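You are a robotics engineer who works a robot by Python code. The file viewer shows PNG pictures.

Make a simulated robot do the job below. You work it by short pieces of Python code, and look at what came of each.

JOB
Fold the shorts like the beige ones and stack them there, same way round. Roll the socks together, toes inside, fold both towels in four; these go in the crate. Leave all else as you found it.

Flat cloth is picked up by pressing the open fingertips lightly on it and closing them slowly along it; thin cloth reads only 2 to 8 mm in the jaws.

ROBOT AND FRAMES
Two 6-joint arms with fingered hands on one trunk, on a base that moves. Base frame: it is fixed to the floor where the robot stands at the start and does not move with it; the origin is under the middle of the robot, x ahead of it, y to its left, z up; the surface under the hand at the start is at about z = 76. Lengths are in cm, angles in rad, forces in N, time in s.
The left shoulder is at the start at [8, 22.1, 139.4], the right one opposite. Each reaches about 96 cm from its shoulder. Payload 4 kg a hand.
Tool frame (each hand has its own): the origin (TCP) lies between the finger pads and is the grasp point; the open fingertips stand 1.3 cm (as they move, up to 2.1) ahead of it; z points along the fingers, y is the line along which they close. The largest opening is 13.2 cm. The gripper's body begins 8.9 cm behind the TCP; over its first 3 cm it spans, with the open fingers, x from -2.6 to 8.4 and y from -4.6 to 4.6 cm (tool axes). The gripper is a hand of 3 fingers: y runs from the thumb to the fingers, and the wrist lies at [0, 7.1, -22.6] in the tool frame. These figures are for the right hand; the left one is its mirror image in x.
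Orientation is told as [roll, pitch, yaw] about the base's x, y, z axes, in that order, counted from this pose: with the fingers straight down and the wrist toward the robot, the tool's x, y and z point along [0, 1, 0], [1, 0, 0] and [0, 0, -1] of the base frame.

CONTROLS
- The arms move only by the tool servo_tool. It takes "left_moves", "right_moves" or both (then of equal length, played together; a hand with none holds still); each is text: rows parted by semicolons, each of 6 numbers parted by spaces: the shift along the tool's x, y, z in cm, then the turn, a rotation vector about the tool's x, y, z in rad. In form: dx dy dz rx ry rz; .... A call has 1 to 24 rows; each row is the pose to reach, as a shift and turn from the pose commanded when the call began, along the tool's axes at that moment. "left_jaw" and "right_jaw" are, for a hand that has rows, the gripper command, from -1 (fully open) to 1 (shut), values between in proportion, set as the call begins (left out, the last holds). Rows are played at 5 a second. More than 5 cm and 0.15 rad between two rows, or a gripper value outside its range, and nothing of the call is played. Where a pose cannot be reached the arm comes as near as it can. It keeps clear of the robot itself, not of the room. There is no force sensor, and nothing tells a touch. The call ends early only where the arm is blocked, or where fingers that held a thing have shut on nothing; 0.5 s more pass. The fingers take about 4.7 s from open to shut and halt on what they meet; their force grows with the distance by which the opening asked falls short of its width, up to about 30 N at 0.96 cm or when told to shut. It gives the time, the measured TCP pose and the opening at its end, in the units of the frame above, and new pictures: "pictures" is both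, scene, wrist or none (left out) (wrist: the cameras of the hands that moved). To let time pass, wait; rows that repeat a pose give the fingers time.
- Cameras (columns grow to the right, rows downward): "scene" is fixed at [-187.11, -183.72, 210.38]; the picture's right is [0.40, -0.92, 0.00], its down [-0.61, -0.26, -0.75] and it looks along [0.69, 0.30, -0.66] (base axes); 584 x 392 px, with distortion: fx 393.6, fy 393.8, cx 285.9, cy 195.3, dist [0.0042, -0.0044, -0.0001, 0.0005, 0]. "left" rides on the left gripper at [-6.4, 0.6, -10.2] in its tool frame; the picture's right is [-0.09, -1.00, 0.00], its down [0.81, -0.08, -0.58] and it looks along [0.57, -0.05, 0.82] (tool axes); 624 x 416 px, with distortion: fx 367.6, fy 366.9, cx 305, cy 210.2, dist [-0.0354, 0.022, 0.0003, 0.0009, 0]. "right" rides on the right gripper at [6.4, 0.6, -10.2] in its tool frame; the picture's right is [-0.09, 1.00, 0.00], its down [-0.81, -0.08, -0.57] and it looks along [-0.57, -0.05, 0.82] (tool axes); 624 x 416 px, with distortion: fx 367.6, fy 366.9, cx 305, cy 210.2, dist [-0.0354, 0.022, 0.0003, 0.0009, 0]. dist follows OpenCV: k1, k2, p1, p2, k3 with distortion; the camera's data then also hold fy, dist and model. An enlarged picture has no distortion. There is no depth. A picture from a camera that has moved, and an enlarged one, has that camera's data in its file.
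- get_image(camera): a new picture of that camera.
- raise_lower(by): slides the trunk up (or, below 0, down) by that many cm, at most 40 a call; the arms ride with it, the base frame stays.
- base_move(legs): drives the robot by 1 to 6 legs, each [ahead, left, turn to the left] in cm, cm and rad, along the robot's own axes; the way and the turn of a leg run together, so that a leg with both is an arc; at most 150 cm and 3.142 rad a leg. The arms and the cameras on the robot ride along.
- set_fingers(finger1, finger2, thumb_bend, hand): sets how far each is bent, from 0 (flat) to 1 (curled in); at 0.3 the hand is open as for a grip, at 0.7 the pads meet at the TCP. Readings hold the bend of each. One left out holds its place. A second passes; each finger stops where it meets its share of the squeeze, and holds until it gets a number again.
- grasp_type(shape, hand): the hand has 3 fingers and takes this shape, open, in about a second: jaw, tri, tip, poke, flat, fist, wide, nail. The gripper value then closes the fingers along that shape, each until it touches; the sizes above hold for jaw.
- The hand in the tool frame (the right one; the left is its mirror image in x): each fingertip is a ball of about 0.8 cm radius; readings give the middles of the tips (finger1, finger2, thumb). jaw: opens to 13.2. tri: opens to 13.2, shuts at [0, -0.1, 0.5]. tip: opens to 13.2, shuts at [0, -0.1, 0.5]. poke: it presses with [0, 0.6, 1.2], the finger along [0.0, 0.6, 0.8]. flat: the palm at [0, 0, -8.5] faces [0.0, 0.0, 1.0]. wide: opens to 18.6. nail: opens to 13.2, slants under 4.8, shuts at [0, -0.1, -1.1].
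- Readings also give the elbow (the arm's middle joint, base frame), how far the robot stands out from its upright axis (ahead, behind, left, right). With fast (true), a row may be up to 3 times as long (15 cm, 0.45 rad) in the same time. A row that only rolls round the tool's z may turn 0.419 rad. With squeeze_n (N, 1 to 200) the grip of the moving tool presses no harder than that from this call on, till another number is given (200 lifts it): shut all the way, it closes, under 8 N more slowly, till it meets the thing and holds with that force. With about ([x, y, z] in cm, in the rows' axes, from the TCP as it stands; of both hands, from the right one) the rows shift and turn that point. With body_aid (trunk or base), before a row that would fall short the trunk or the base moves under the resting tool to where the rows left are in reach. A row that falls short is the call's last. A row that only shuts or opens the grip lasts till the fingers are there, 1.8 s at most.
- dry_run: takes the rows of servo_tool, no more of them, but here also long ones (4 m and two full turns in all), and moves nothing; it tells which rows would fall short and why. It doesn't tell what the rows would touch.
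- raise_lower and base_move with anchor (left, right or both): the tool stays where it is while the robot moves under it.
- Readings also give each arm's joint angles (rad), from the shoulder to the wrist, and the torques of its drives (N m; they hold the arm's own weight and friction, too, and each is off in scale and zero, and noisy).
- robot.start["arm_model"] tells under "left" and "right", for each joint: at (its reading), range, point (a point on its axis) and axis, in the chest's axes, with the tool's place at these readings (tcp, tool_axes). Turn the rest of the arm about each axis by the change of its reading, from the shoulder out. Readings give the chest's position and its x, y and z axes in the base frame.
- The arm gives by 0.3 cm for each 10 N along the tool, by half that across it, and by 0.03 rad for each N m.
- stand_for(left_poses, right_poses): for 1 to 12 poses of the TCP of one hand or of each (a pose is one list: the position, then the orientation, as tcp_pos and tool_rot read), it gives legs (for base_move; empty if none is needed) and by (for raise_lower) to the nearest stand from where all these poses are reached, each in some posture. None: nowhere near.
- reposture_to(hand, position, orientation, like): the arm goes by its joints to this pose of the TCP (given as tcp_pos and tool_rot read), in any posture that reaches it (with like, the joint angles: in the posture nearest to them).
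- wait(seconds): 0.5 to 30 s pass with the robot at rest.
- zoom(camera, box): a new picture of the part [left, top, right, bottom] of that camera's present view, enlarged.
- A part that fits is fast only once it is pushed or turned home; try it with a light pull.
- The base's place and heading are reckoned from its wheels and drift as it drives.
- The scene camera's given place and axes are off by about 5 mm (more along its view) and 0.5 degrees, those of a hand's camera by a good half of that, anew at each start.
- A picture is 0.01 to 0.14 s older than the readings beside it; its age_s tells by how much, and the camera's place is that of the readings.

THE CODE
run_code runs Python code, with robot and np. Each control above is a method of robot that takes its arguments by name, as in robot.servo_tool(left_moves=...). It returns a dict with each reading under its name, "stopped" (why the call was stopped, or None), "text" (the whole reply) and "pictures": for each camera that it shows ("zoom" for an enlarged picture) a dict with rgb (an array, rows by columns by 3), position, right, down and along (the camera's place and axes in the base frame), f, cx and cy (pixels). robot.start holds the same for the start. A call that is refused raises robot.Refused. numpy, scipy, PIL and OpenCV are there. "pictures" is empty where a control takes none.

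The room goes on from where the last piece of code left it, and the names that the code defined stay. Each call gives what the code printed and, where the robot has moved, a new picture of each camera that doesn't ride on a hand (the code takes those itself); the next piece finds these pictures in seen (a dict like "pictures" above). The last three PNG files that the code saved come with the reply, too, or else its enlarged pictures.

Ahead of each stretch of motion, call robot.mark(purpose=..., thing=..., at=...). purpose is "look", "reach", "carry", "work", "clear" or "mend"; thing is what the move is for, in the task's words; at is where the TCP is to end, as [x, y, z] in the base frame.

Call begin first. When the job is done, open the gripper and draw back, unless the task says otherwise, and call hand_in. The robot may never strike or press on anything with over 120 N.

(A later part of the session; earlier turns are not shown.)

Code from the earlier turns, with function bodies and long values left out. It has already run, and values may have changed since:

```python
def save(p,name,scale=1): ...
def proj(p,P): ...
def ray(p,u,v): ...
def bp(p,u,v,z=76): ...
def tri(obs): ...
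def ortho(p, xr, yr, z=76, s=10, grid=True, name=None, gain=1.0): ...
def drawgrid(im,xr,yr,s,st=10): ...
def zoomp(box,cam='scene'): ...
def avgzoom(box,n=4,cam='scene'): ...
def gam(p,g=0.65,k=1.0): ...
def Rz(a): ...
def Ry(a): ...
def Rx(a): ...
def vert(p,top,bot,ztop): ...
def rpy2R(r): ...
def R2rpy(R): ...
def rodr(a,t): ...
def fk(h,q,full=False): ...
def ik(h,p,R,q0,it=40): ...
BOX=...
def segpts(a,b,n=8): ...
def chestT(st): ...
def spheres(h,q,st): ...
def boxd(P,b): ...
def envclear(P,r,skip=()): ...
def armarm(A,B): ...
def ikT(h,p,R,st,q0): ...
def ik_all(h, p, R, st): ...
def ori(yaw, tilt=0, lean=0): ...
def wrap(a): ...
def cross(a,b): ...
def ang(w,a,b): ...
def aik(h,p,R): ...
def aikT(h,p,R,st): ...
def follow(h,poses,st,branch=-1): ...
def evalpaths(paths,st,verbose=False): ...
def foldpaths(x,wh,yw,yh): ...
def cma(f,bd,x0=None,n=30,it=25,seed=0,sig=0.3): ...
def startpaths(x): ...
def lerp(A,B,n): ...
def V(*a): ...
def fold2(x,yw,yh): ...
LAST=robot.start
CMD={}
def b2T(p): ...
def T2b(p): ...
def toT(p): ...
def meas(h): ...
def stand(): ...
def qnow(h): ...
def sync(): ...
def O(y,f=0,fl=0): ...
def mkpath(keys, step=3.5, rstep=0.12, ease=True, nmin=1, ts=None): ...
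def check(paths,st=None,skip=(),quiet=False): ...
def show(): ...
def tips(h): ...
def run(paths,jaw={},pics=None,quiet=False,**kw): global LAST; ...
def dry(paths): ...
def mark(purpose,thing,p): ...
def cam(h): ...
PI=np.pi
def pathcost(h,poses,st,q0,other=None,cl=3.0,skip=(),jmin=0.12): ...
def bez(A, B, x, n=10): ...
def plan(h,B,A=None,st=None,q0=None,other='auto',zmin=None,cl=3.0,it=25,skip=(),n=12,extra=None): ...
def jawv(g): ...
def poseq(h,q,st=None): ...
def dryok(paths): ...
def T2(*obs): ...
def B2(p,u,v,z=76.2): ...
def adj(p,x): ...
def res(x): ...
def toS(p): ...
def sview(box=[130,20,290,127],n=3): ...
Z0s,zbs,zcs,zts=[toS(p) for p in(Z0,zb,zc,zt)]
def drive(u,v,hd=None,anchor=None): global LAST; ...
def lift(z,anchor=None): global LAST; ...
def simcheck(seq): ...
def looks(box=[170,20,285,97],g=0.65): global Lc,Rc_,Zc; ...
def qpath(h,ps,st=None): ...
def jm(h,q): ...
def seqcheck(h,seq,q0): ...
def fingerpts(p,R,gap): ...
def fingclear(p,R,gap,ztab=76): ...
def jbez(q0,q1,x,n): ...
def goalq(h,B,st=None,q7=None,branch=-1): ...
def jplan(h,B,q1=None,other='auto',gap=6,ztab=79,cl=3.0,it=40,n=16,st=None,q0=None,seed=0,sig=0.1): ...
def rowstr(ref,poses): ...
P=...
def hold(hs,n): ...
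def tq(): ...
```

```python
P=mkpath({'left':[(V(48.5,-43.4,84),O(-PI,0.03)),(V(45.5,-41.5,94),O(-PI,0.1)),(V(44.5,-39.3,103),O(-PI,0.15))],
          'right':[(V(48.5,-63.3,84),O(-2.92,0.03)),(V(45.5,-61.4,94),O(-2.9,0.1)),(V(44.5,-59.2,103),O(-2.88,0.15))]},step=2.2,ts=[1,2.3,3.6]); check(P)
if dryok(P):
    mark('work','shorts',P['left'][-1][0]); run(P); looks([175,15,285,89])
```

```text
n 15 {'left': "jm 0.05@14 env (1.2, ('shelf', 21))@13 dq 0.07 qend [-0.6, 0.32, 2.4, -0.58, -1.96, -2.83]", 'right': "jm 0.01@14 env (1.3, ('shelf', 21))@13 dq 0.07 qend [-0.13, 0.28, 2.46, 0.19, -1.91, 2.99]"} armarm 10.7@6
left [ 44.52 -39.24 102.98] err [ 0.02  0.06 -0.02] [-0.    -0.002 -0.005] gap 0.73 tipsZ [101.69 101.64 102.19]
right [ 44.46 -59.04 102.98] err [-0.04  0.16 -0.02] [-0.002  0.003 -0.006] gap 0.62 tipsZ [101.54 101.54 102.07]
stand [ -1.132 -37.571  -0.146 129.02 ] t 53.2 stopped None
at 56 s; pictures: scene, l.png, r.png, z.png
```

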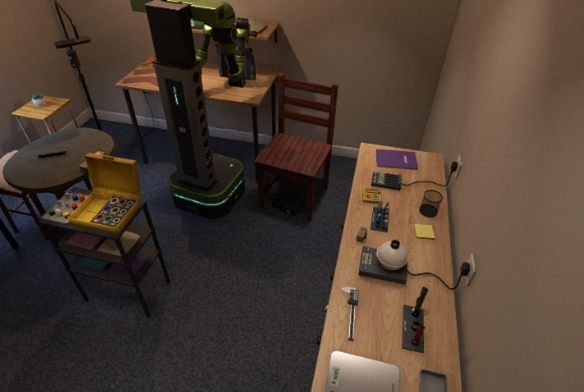

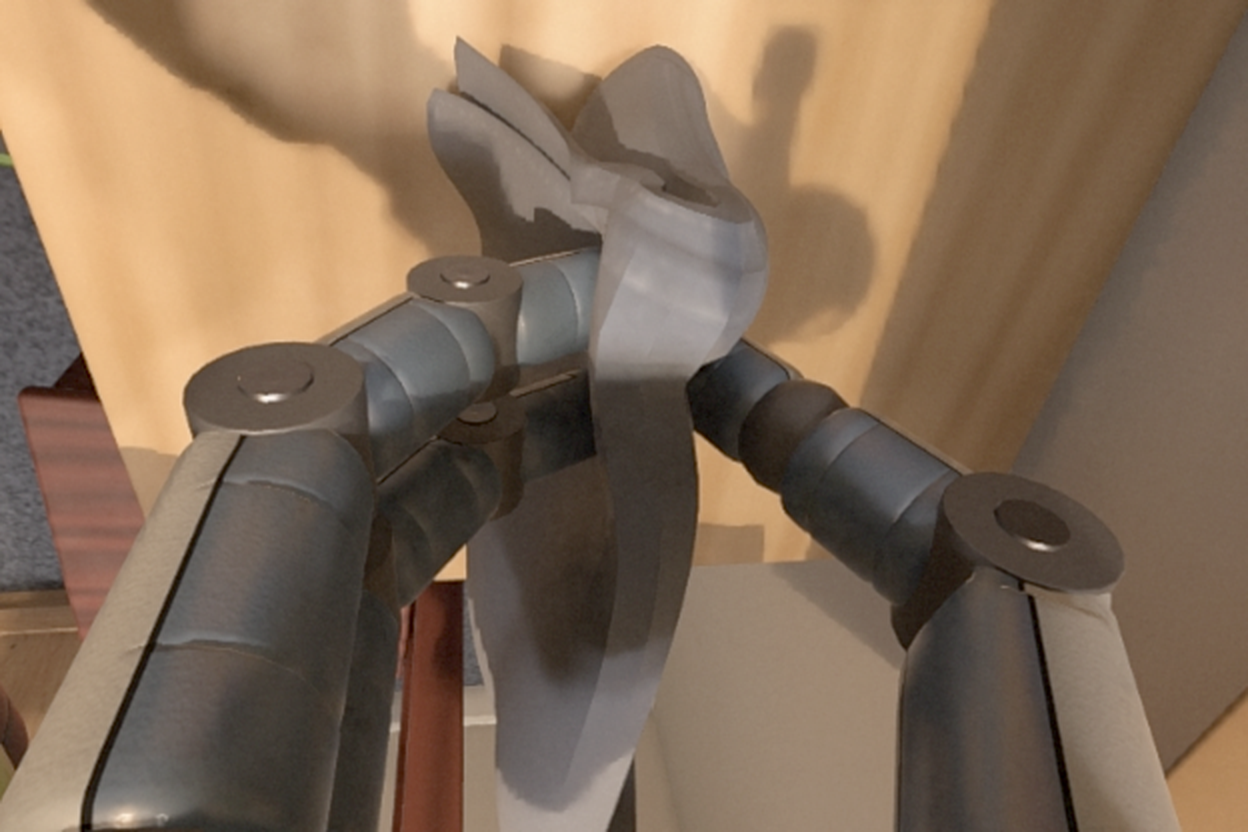

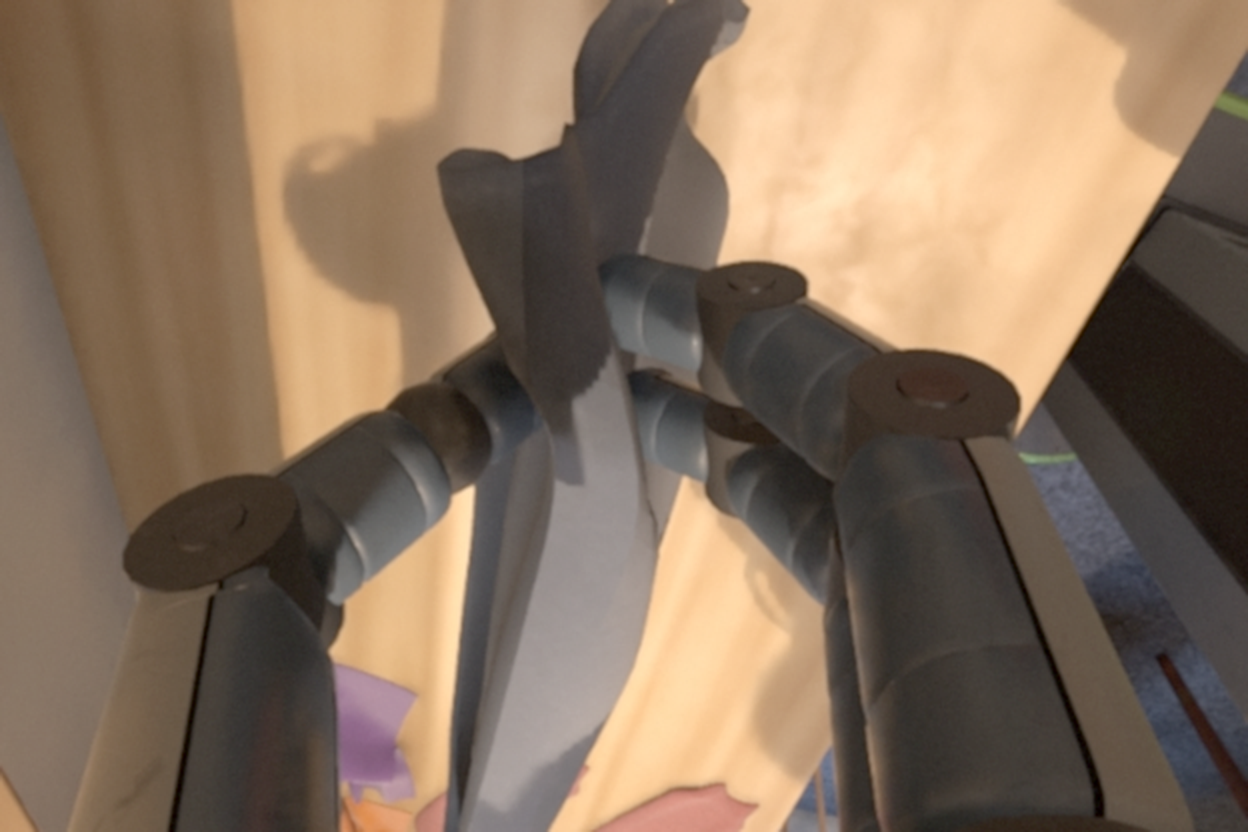

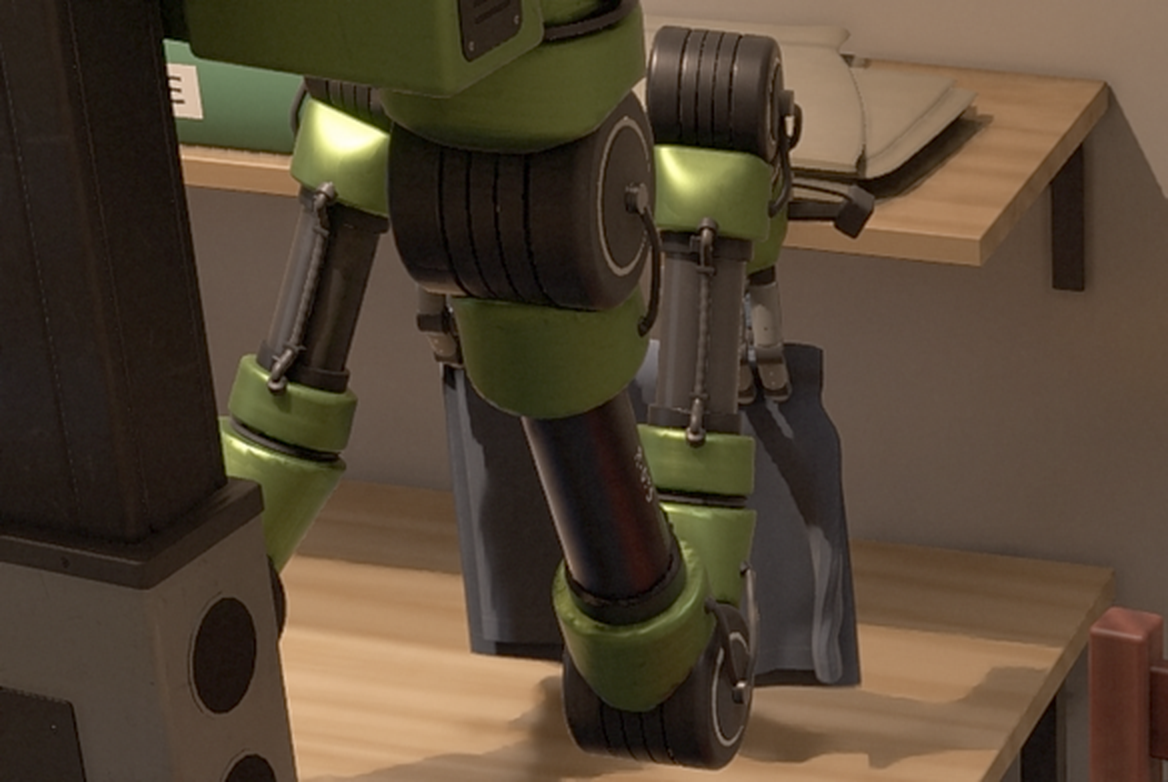

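```python
print(Lc['position'],Rc_['position'])
for z_ in(108.9,111): print(z_,B2(Lc,1168,782,z_),B2(Lc,1246,694,z_),B2(Rc_,2,772,z_),B2(Rc_,28,828,z_))
print('table back',B2(Lc,1240,20,76),B2(Lc,1020,465,76),B2(Rc_,5,130,76),B2(Rc_,125,525,76))
zl=toT(zoomp([500,316,624,416],'left')); save(gam(zl),'l.png',1)
print('scene shelf corner', [B2(Zc,981,240,z_) for z_ in (110.5,111,111.5)])
```

```text
[ 42.37  -32.867 112.96 ] [ 43.983 -65.424 113.15 ]
108.9 [ 51.8 -42.2 108.9] [ 51.6 -40.1 108.9] [ 51.2 -54.8 108.9] [ 51.3 -53.2 108.9]
111 [ 46.9 -37.4 111. ] [ 46.8 -36.3 111. ] [ 47.6 -60.  111. ] [ 47.7 -59.2 111. ]
table back [ 80.9 -34.6  76. ] [ 81.7 -63.9  76. ] [ 81.4 -50.3  76. ] [ 81.1 -20.2  76. ]
scene shelf corner [array([ 52.4, -71.4, 110.5]), array([ 51.1, -71.8, 111. ]), array([ 49.8, -72.2, 111.5])]
at 56 s; pictures: l.png
```

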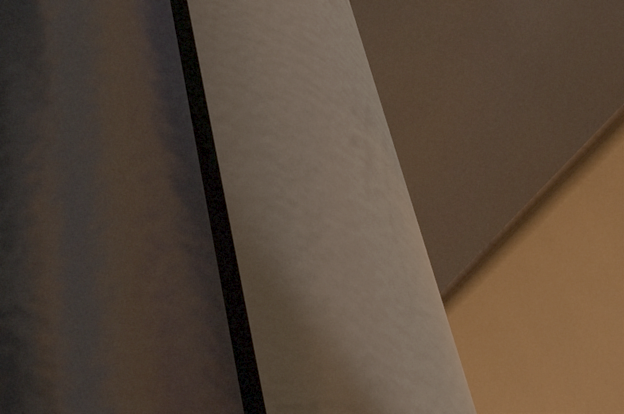

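```python
mark('carry','shorts',V(41.5,-39.3,131)); drive(-4.2,-37.6); lift(157)
looks([175,0,285,74])
```

```text
left [ 41.47 -39.3  102.93] err [0. 0. 0.] [0. 0. 0.] gap 0.73 tipsZ [101.64 101.59 102.13]
right [ 41.44 -59.14 102.93] err [0. 0. 0.] [0. 0. 0.] gap 0.62 tipsZ [101.49 101.49 102.02]
stand [ -4.177 -37.646  -0.146 129.02 ] t 57.6 stopped None
left [ 41.49 -39.36 130.82] err [0. 0. 0.] [0. 0. 0.] gap 0.73 tipsZ [129.53 129.48 130.02]
right [ 41.42 -59.15 130.89] err [0. 0. 0.] [0. 0. 0.] gap 0.62 tipsZ [129.44 129.45 129.98]
stand [ -4.15  -37.671  -0.146 156.95 ] t 62.5 stopped None
at 64 s; pictures: scene, l.png, r.png, z.png
```

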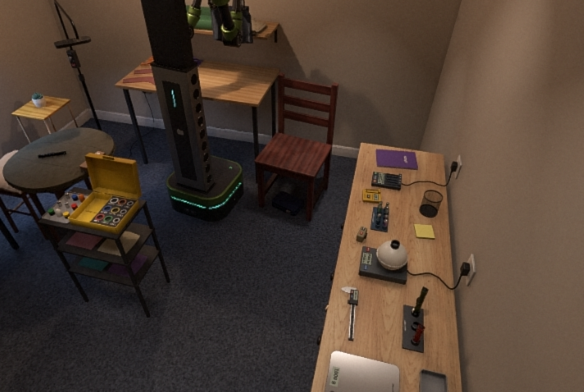

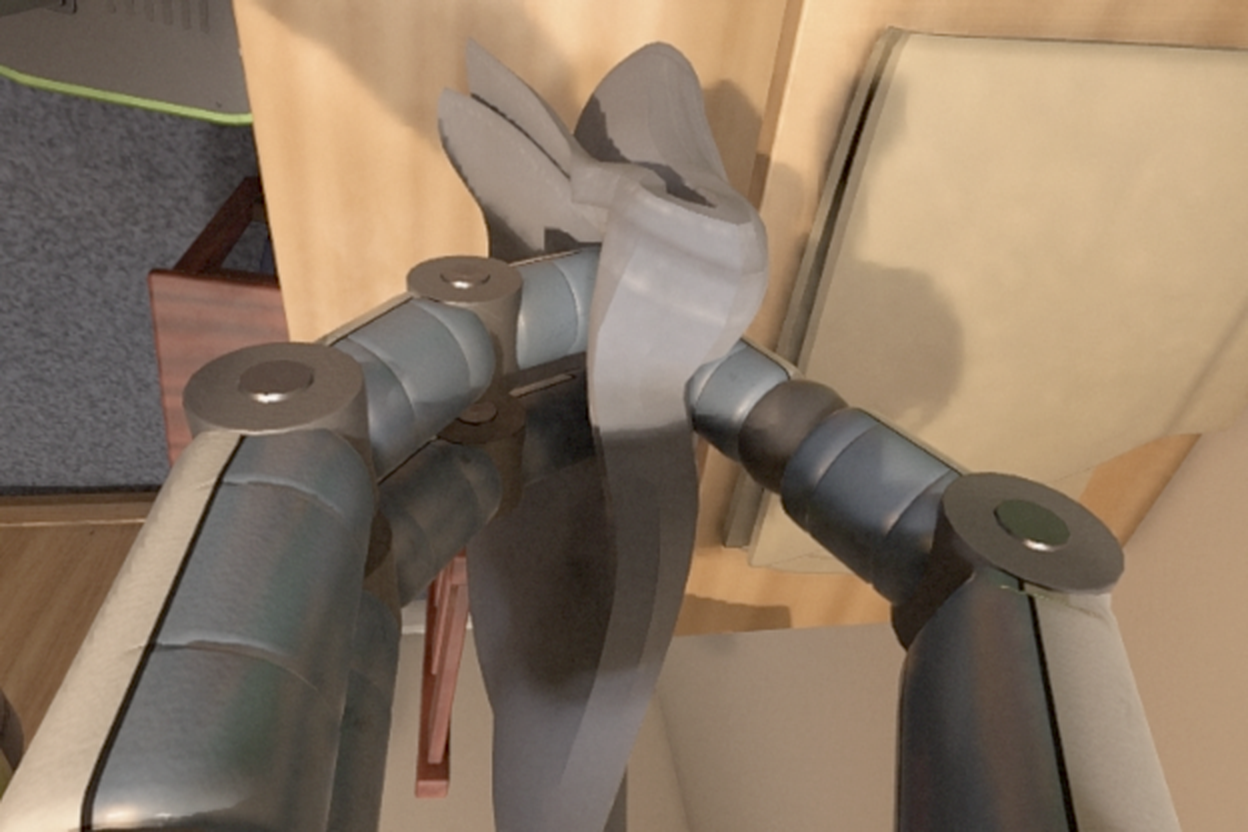

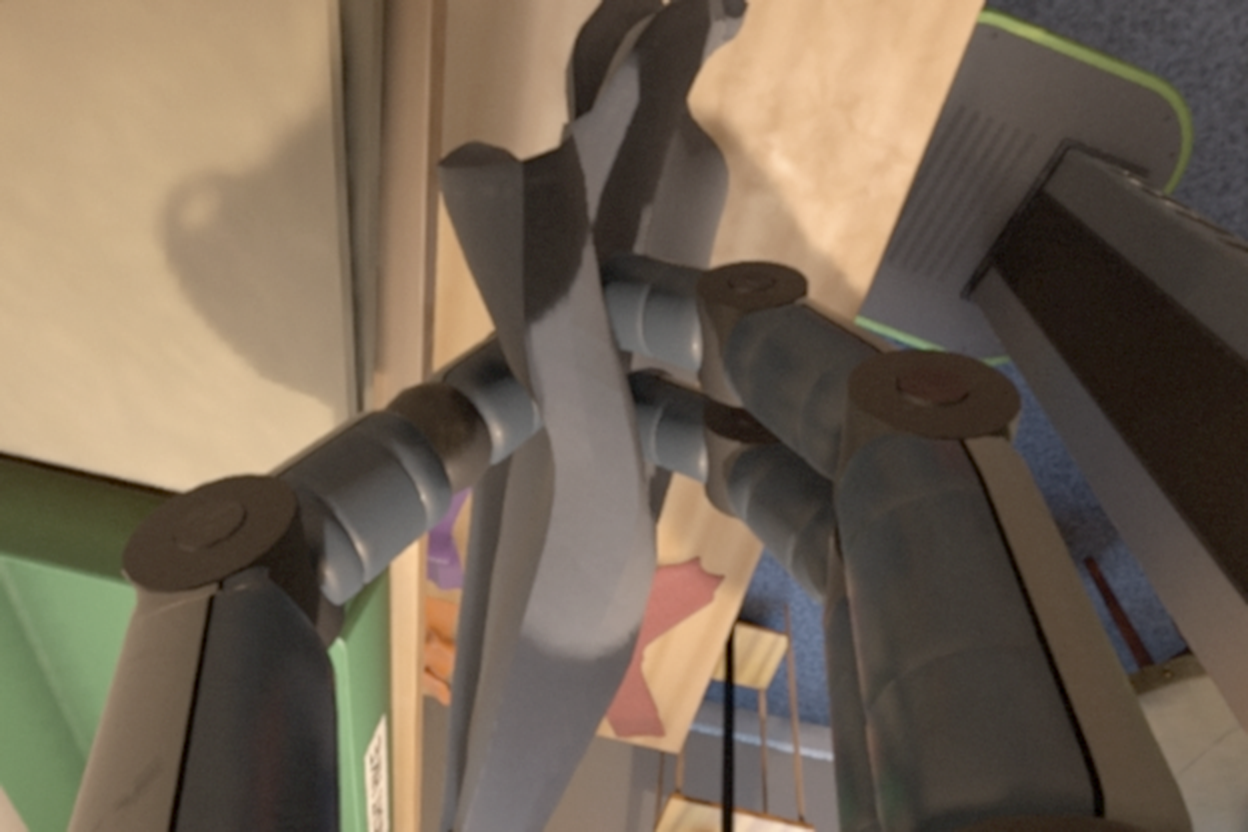

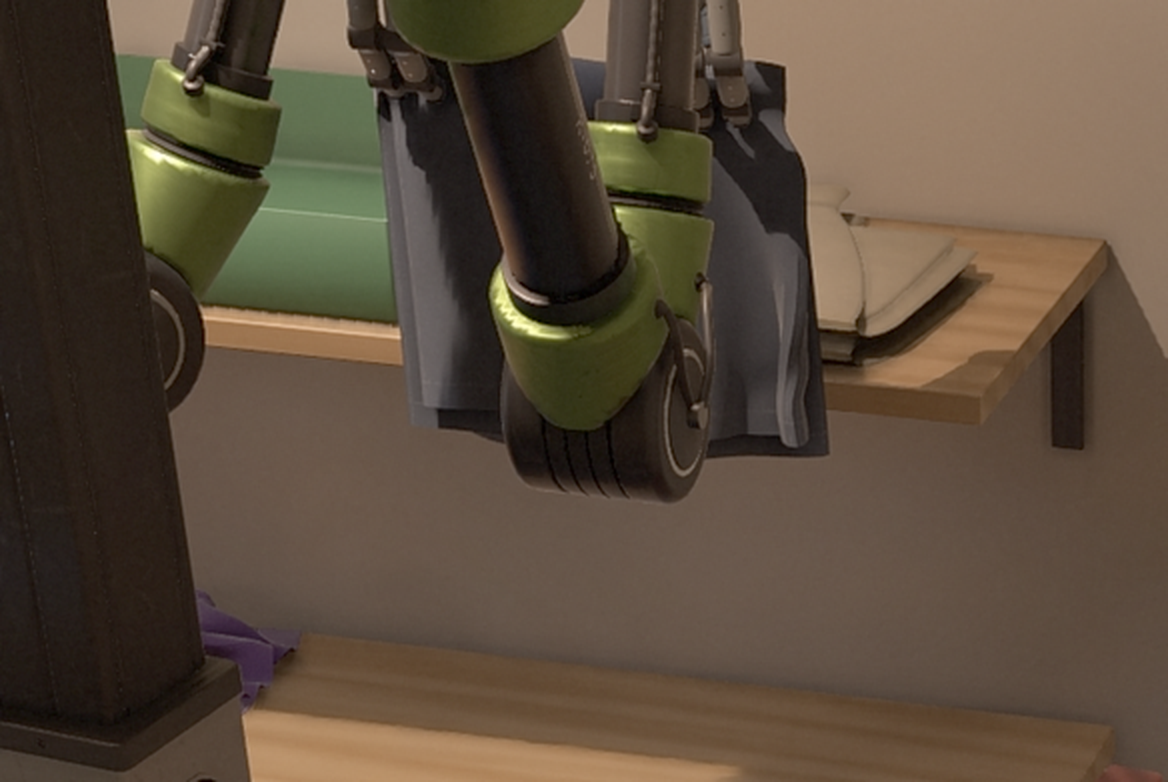

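```python
L5,R5,Z5=Lc,Rc_,Zc
for z_ in(113.5,114,114.5,115):
    print(z_,'L leftedge',B2(L5,905,32,z_),B2(L5,1240,48,z_),'R leftedge',B2(R5,5,454,z_),B2(R5,165,490,z_),'front L',B2(L5,893,30,z_),B2(L5,800,350,z_),'front R',B2(R5,333,20,z_),B2(R5,350,405,z_),'waist corner',B2(L5,1235,425,z_))
print('FL',T2((L5,898,30),(zbs,78,365)),'waistR',T2((L5,1232,427),(zbs,780,200)))
for z_ in(111,111.5): print('shelf',z_,B2(L5,803,5,z_),B2(L5,775,150,z_),B2(R5,428,10,z_),B2(R5,417,800,z_),'wall',B2(L5,1195,440,z_),B2(L5,1130,535,z_),'end',B2(L5,680,636,z_),B2(L5,885,625,z_))
print('hem corners',T2((L5,470,40),(Z5,412,425)),T2((R5,745,10),(Z5,800,440)))
print('waist bottom', [B2(L5,660,42,z_) for z_ in(106,108,110)])
print('crate',B2(R5,335,645,117.8),B2(R5,5,557,117.8),B2(R5,130,582,117.8),T2((R5,335,645),(zcs,866,252)))
```

```text
113.5 L leftedge [ 54.3 -35.5 113.5] [ 68.4 -35.  113.5] R leftedge [ 74.8 -35.  113.5] [ 65.2 -35.2 113.5] front L [ 53.8 -35.5 113.5] [ 53.7 -48.7 113.5] front R [ 54.3 -60.7 113.5] [ 54.2 -44.  113.5] waist corner [ 81.  -53.2 113.5]
114 L leftedge [ 54.  -35.5 114. ] [ 67.8 -35.  114. ] R leftedge [ 74.2 -35.6 114. ] [ 64.8 -35.7 114. ] front L [ 53.6 -35.4 114. ] [ 53.4 -48.4 114. ] front R [ 54.1 -60.8 114. ] [ 53.9 -44.4 114. ] waist corner [ 80.3 -52.9 114. ]
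114.5 L leftedge [ 53.8 -35.4 114.5] [ 67.3 -34.9 114.5] R leftedge [ 73.6 -36.1 114.5] [ 64.4 -36.3 114.5] front L [ 53.3 -35.4 114.5] [ 53.1 -48.1 114.5] front R [ 53.8 -60.9 114.5] [ 53.7 -44.8 114.5] waist corner [ 79.5 -52.5 114.5]
115 L leftedge [ 53.5 -35.4 115. ] [ 66.8 -34.9 115. ] R leftedge [ 72.9 -36.7 115. ] [ 63.9 -36.8 115. ] front L [ 53.  -35.4 115. ] [ 52.9 -47.8 115. ] front R [ 53.6 -61.  115. ] [ 53.4 -45.2 115. ] waist corner [ 78.7 -52.1 115. ]
FL (array([ 53.76, -35.44, 114.01]), [0.01, 0.01]) waistR (array([ 80.89, -53.33, 113.34]), [0.16, 0.16])
shelf 111 [ 51.3 -35.2 111. ] [ 51.4 -40.5 111. ] [ 51.8 -61.3 111. ] [ 51.  -3. 111.] wall [ 82.7 -56.2 111. ] [ 82.7 -64.3 111. ] end [ 52.2 -71.9 111. ] [ 67.1 -72.2 111. ]
shelf 111.5 [ 51.1 -35.1 111.5] [ 51.2 -40.4 111.5] [ 51.6 -61.4 111.5] [ 50.8  -4.1 111.5] wall [ 81.9 -55.8 111.5] [ 82.  -63.8 111.5] end [ 52.  -71.3 111.5] [ 66.6 -71.6 111.5]
hem corners (array([ 38.92, -37.3 , 110.03]), [0.15, 0.15]) (array([ 40.1 , -63.3 , 111.34]), [0.17, 0.17])
waist bottom [array([ 47.1, -37.5, 106. ]), array([ 46.7, -37.2, 108. ]), array([ 46.2, -37. , 110. ])]
crate [ 53.5 -31.3 117.8] [ 72.  -31.9 117.8] [ 64.8 -32.4 117.8] (array([ 53.76, -30.55, 117.38]), [0.07, 0.07])
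at 64 s; pictures: none, as the robot has not moved
```

```python
BOX['shelf']=([50.9,-72.2,109.1],[83,19,111.2]); BOX['wall']=([82.1,-200,0],[100,200,250]); BOX['crate']=([53.5,-31,111],[82,14.5,117.5]); BOX['stack']=([53.6,-66,111],[79,-35.3,114])
def both(keys,yl=-PI,yr=-2.88,vl=-38.8,vr=-58.8):
    return {'left':[(V(u,vl,z),O(yl,f)) for u,z,f in keys],'right':[(V(u,vr,z),O(yr+(0.04 if u<60 and z>128 else 0),f)) for u,z,f in keys]}
P=mkpath(both([(45,137,0.42),(53,141.5,0.6),(66,141,0.7),(78,139.5,0.7)]),step=2.2); check(P)
c0=dict(CMD); 
for h in P: CMD[h]=P[h][-1]
P2=mkpath(both([(78,134.5,0.7),(74.5,132.8,0.7),(66,127.5,0.7),(60,121,0.72),(56.8,116.4,0.75)]),step=1.8); CMD.update(c0)
simcheck([(stand(),P),(stand(),P2)]); print(dryok({h:P[h]+P2[h] for h in P}))
```

```text
n 20 {'left': "jm 0.05@6 env (3.2, ('wall', 21))@19 dq 0.07 qend [-0.26, 0.73, 1.59, -0.48, -1.0, -2.79]", 'right': "jm 0.01@0 env (3.2, ('wall', 21))@19 dq 0.08 qend [-0.15, 0.78, 1.5, 0.21, -0.91, 2.81]"} armarm 10.7@0
{'left': "jm 0.05@6 env (3.2, ('wall', 21))@19 q [-0.26, 0.73, 1.59, -0.48, -1.0, -2.79]", 'right': "jm 0.01@0 env (3.2, ('wall', 21))@19 q [-0.15, 0.78, 1.5, 0.21, -0.91, 2.81]"} aa 10.7
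{'left': "jm 0.22@0 env (3.2, ('wall', 21))@0 q [-0.5, -0.02, 1.95, -0.98, -0.8, -2.24]", 'right': "jm 0.20@0 env (3.2, ('wall', 21))@0 q [-0.15, -0.04, 1.98, 0.33, -0.53, 2.65]"} aa 10.8
True
at 64 s; pictures: scene
```

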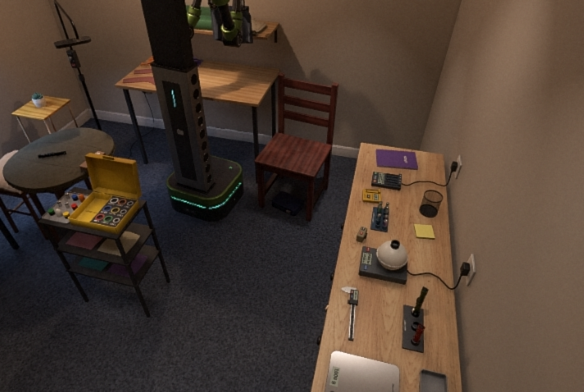

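```python
mark('carry','shorts',P['left'][-1][0]); run(P); looks([195,0,285,60])
```

```text
left [ 78.   -38.79 139.69] err [-0.    0.01  0.19] [-0.002 -0.    -0.001] gap 0.73 tipsZ [138.23 138.22 139.76]
right [ 78.02 -58.74 139.54] err [0.02 0.06 0.04] [-0.     0.004  0.003] gap 0.65 tipsZ [138.06 137.6  139.34]
stand [ -3.835 -37.658  -0.146 156.95 ] t 68.6 stopped None
at 70 s; pictures: scene, l.png, r.png, z.png
```

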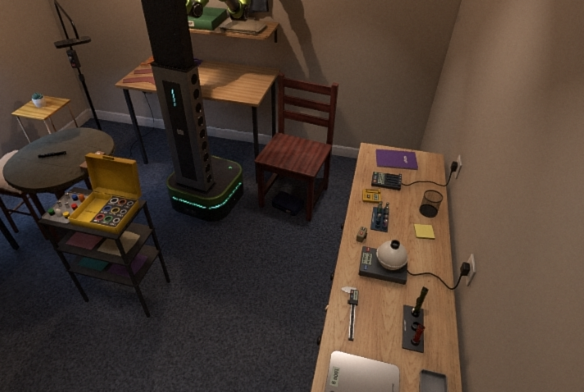

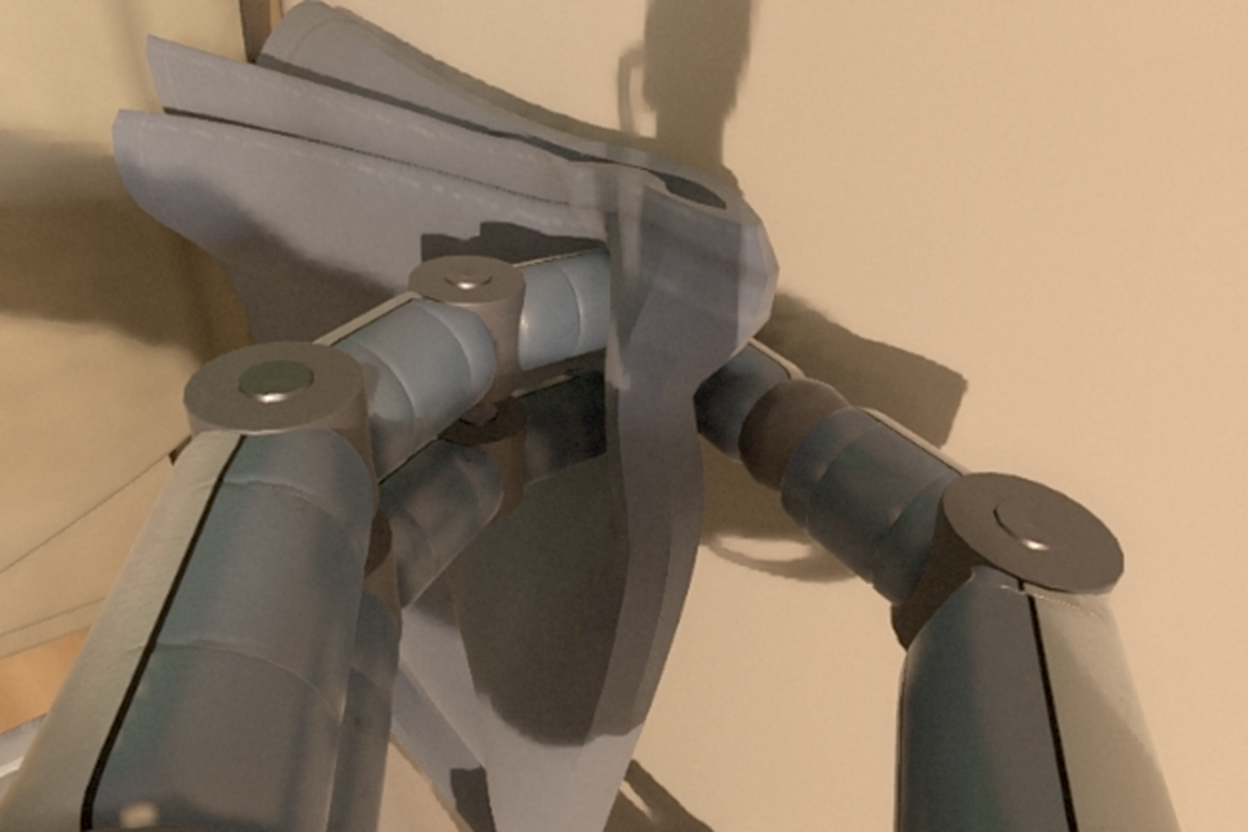

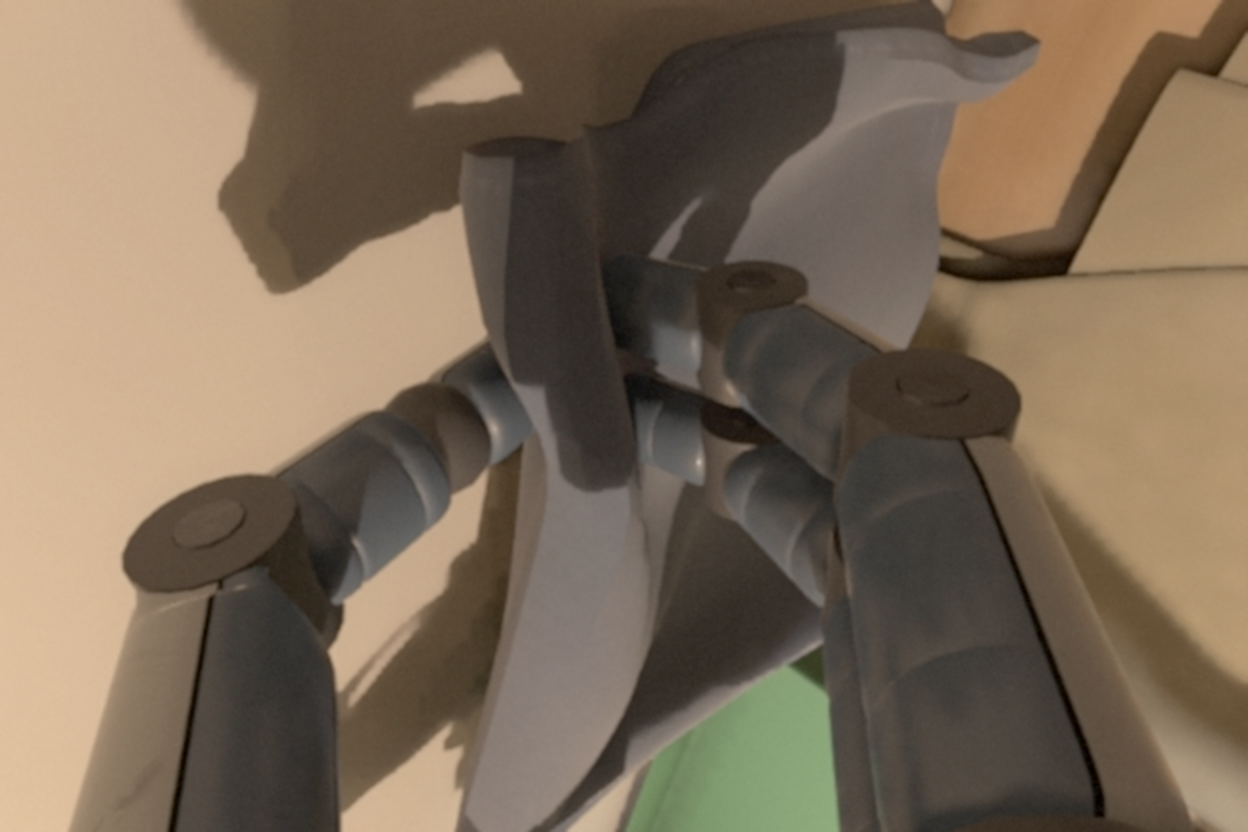

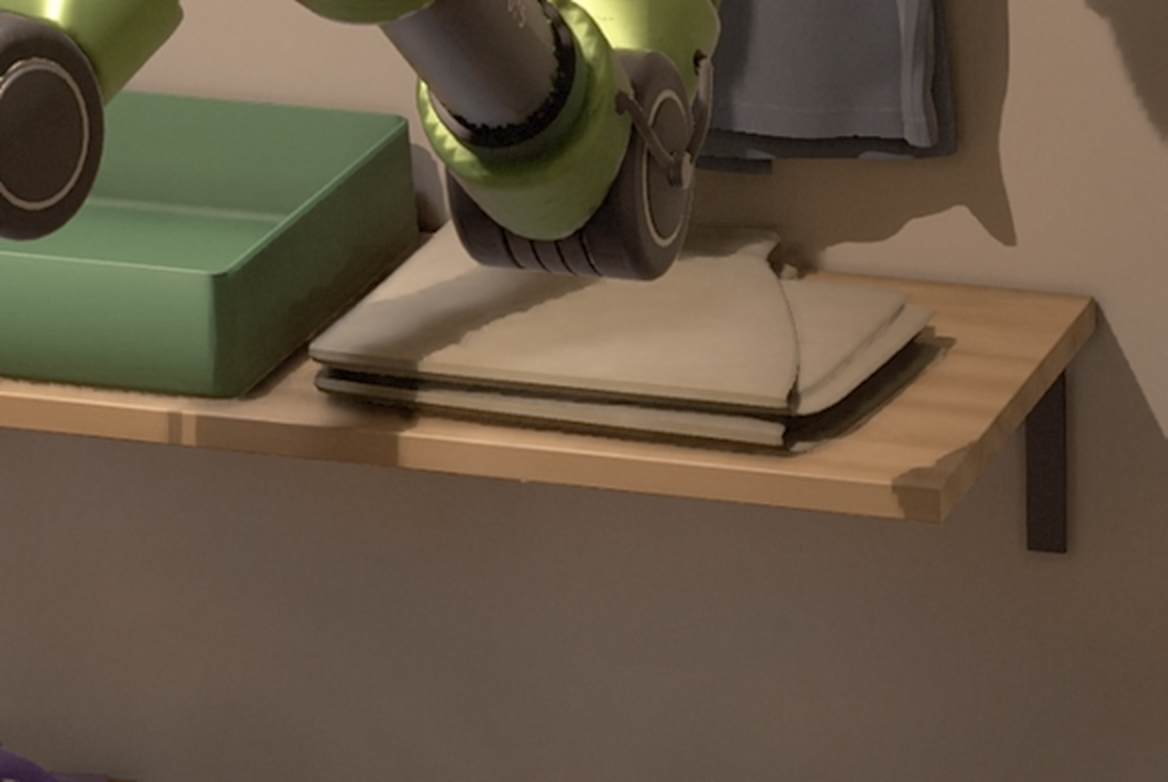

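```python
P=mkpath(both([(77.8,134.8,0.7),(74.5,132.8,0.7),(67,128,0.7)]),step=1.6); check(P)
if dryok(P):
    mark('carry','shorts',V(57,-38.8,116.4)); run(P); looks([195,0,285,60])
```

```text
n 13 {'left': "jm 0.22@0 env (3.2, ('wall', 21))@0 dq 0.06 qend [-0.36, 0.33, 1.89, -0.62, -0.95, -2.65]", 'right': "jm 0.20@0 env (3.3, ('wall', 21))@0 dq 0.07 qend [-0.15, 0.36, 1.86, 0.22, -0.85, 2.79]"} armarm 10.8@3
left [ 66.94 -38.8  128.2 ] err [-0.06  0.    0.2 ] [-0.005 -0.003 -0.004] gap 0.73 tipsZ [126.73 126.73 128.27]
right [ 66.99 -58.78 128.06] err [-0.01  0.02  0.06] [-0.001  0.001  0.004] gap 0.65 tipsZ [126.68 126.12 127.86]
stand [ -4.118 -37.655  -0.146 156.96 ] t 73.1 stopped None
at 74 s; pictures: scene, l.png, r.png, z.png
```

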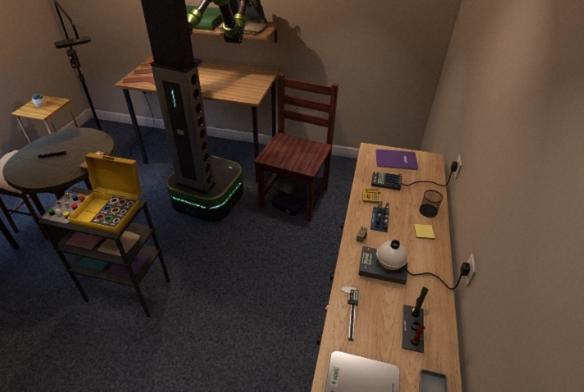

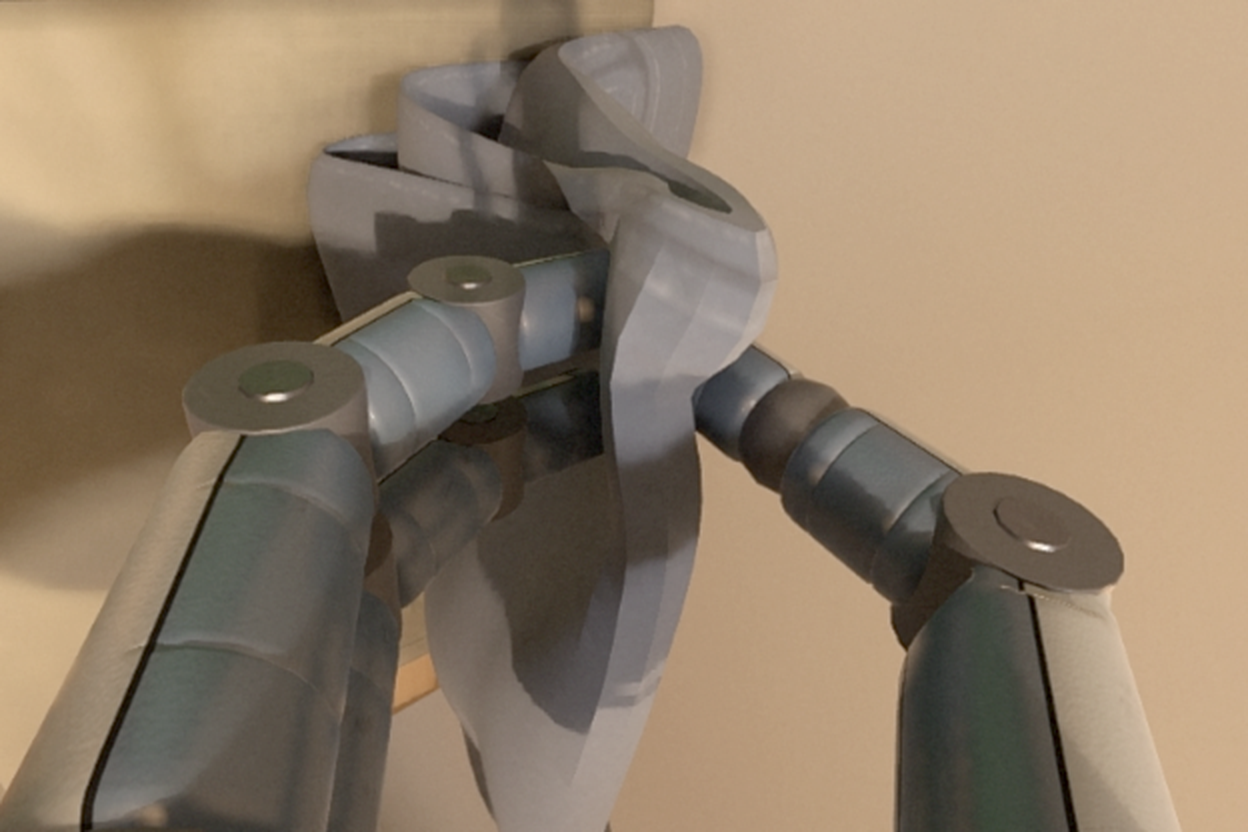

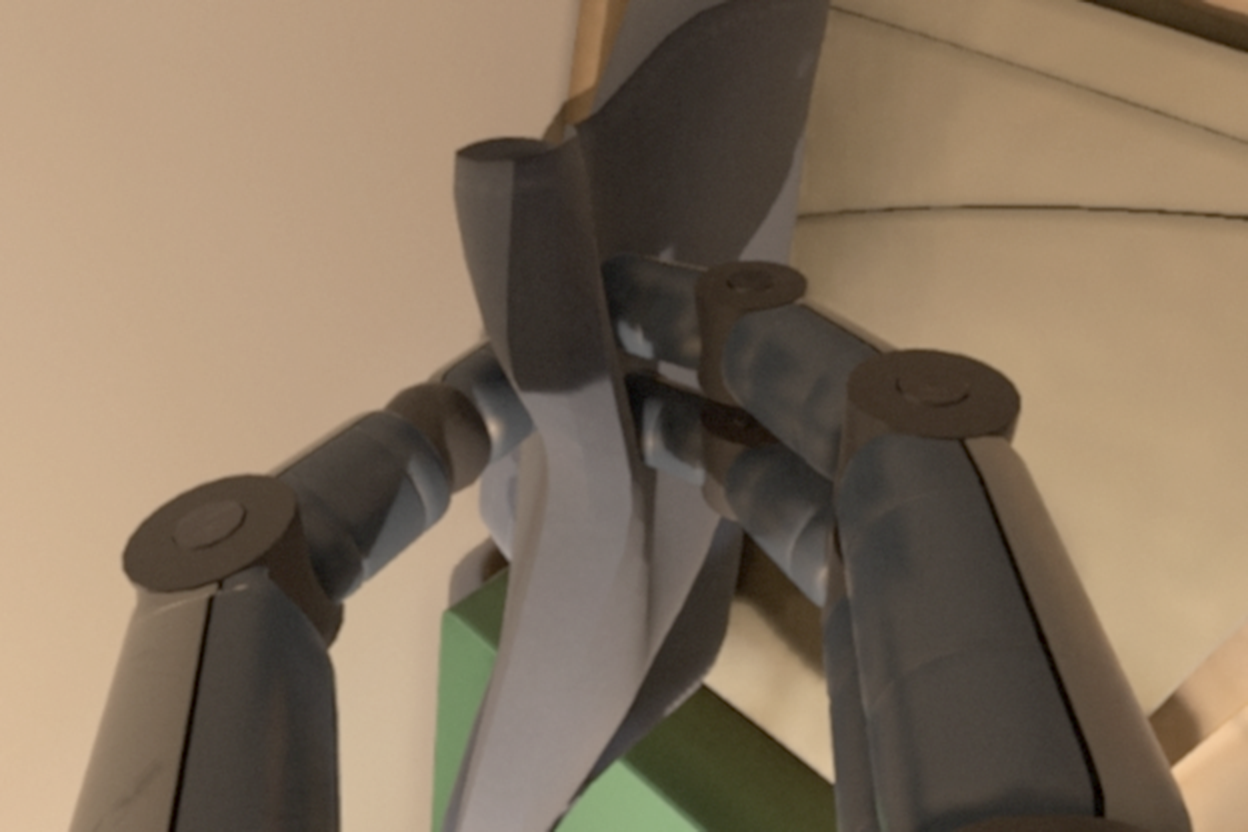

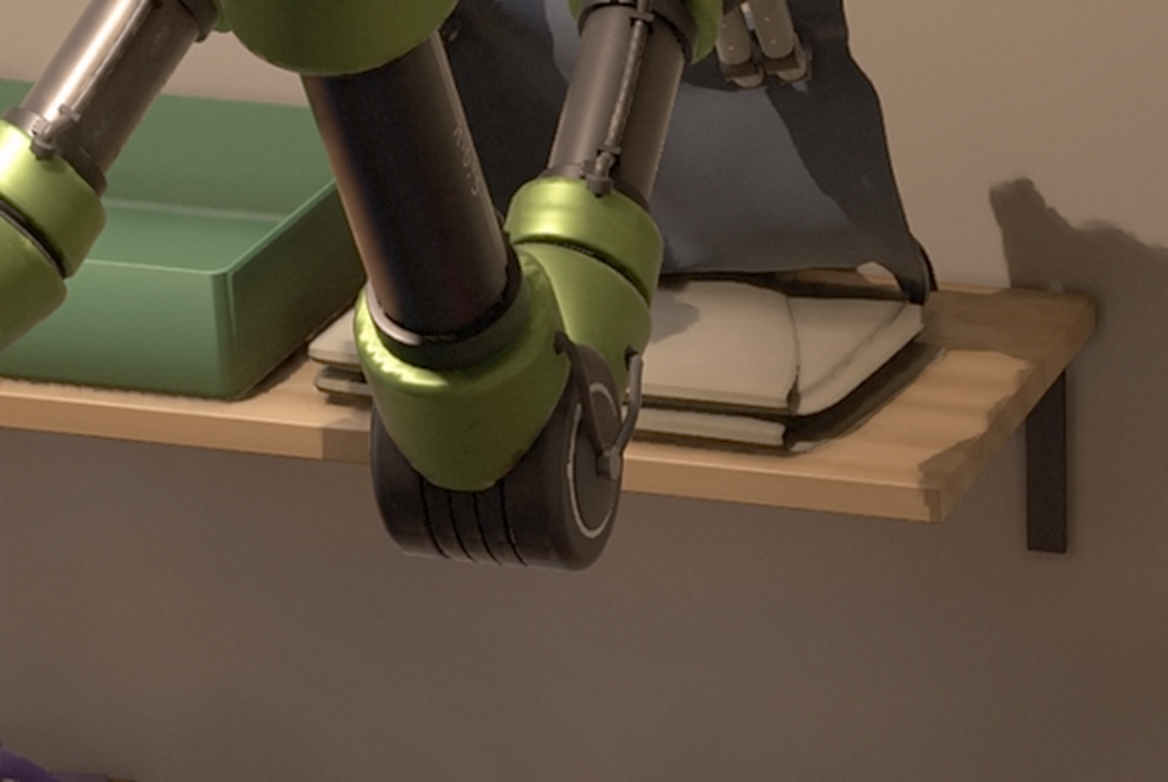

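```python
P=mkpath(both([(61,122.5,0.72),(56.8,116.5,0.75)]),step=1.6); check(P)
if dryok(P):
    run(P); looks([195,0,285,60])
```

```text
n 10 {'left': "jm 0.36@0 env (5.2, ('shelf', 20))@9 dq 0.06 qend [-0.5, -0.02, 1.96, -0.98, -0.8, -2.25]", 'right': "jm 0.21@0 env (5.2, ('shelf', 20))@9 dq 0.05 qend [-0.15, -0.04, 1.98, 0.33, -0.54, 2.66]"} armarm 10.8@9
left [ 56.78 -38.82 116.73] err [-0.02 -0.02  0.23] [-0.    -0.004 -0.   ] gap 0.73 tipsZ [115.27 115.25 116.87]
right [ 56.8  -58.77 116.58] err [0.   0.03 0.08] [-0.004  0.001 -0.003] gap 0.65 tipsZ [115.21 114.61 116.44]
stand [ -4.233 -37.618  -0.146 156.96 ] t 76.4 stopped None
at 76 s; pictures: scene, l.png, r.png, z.png
```

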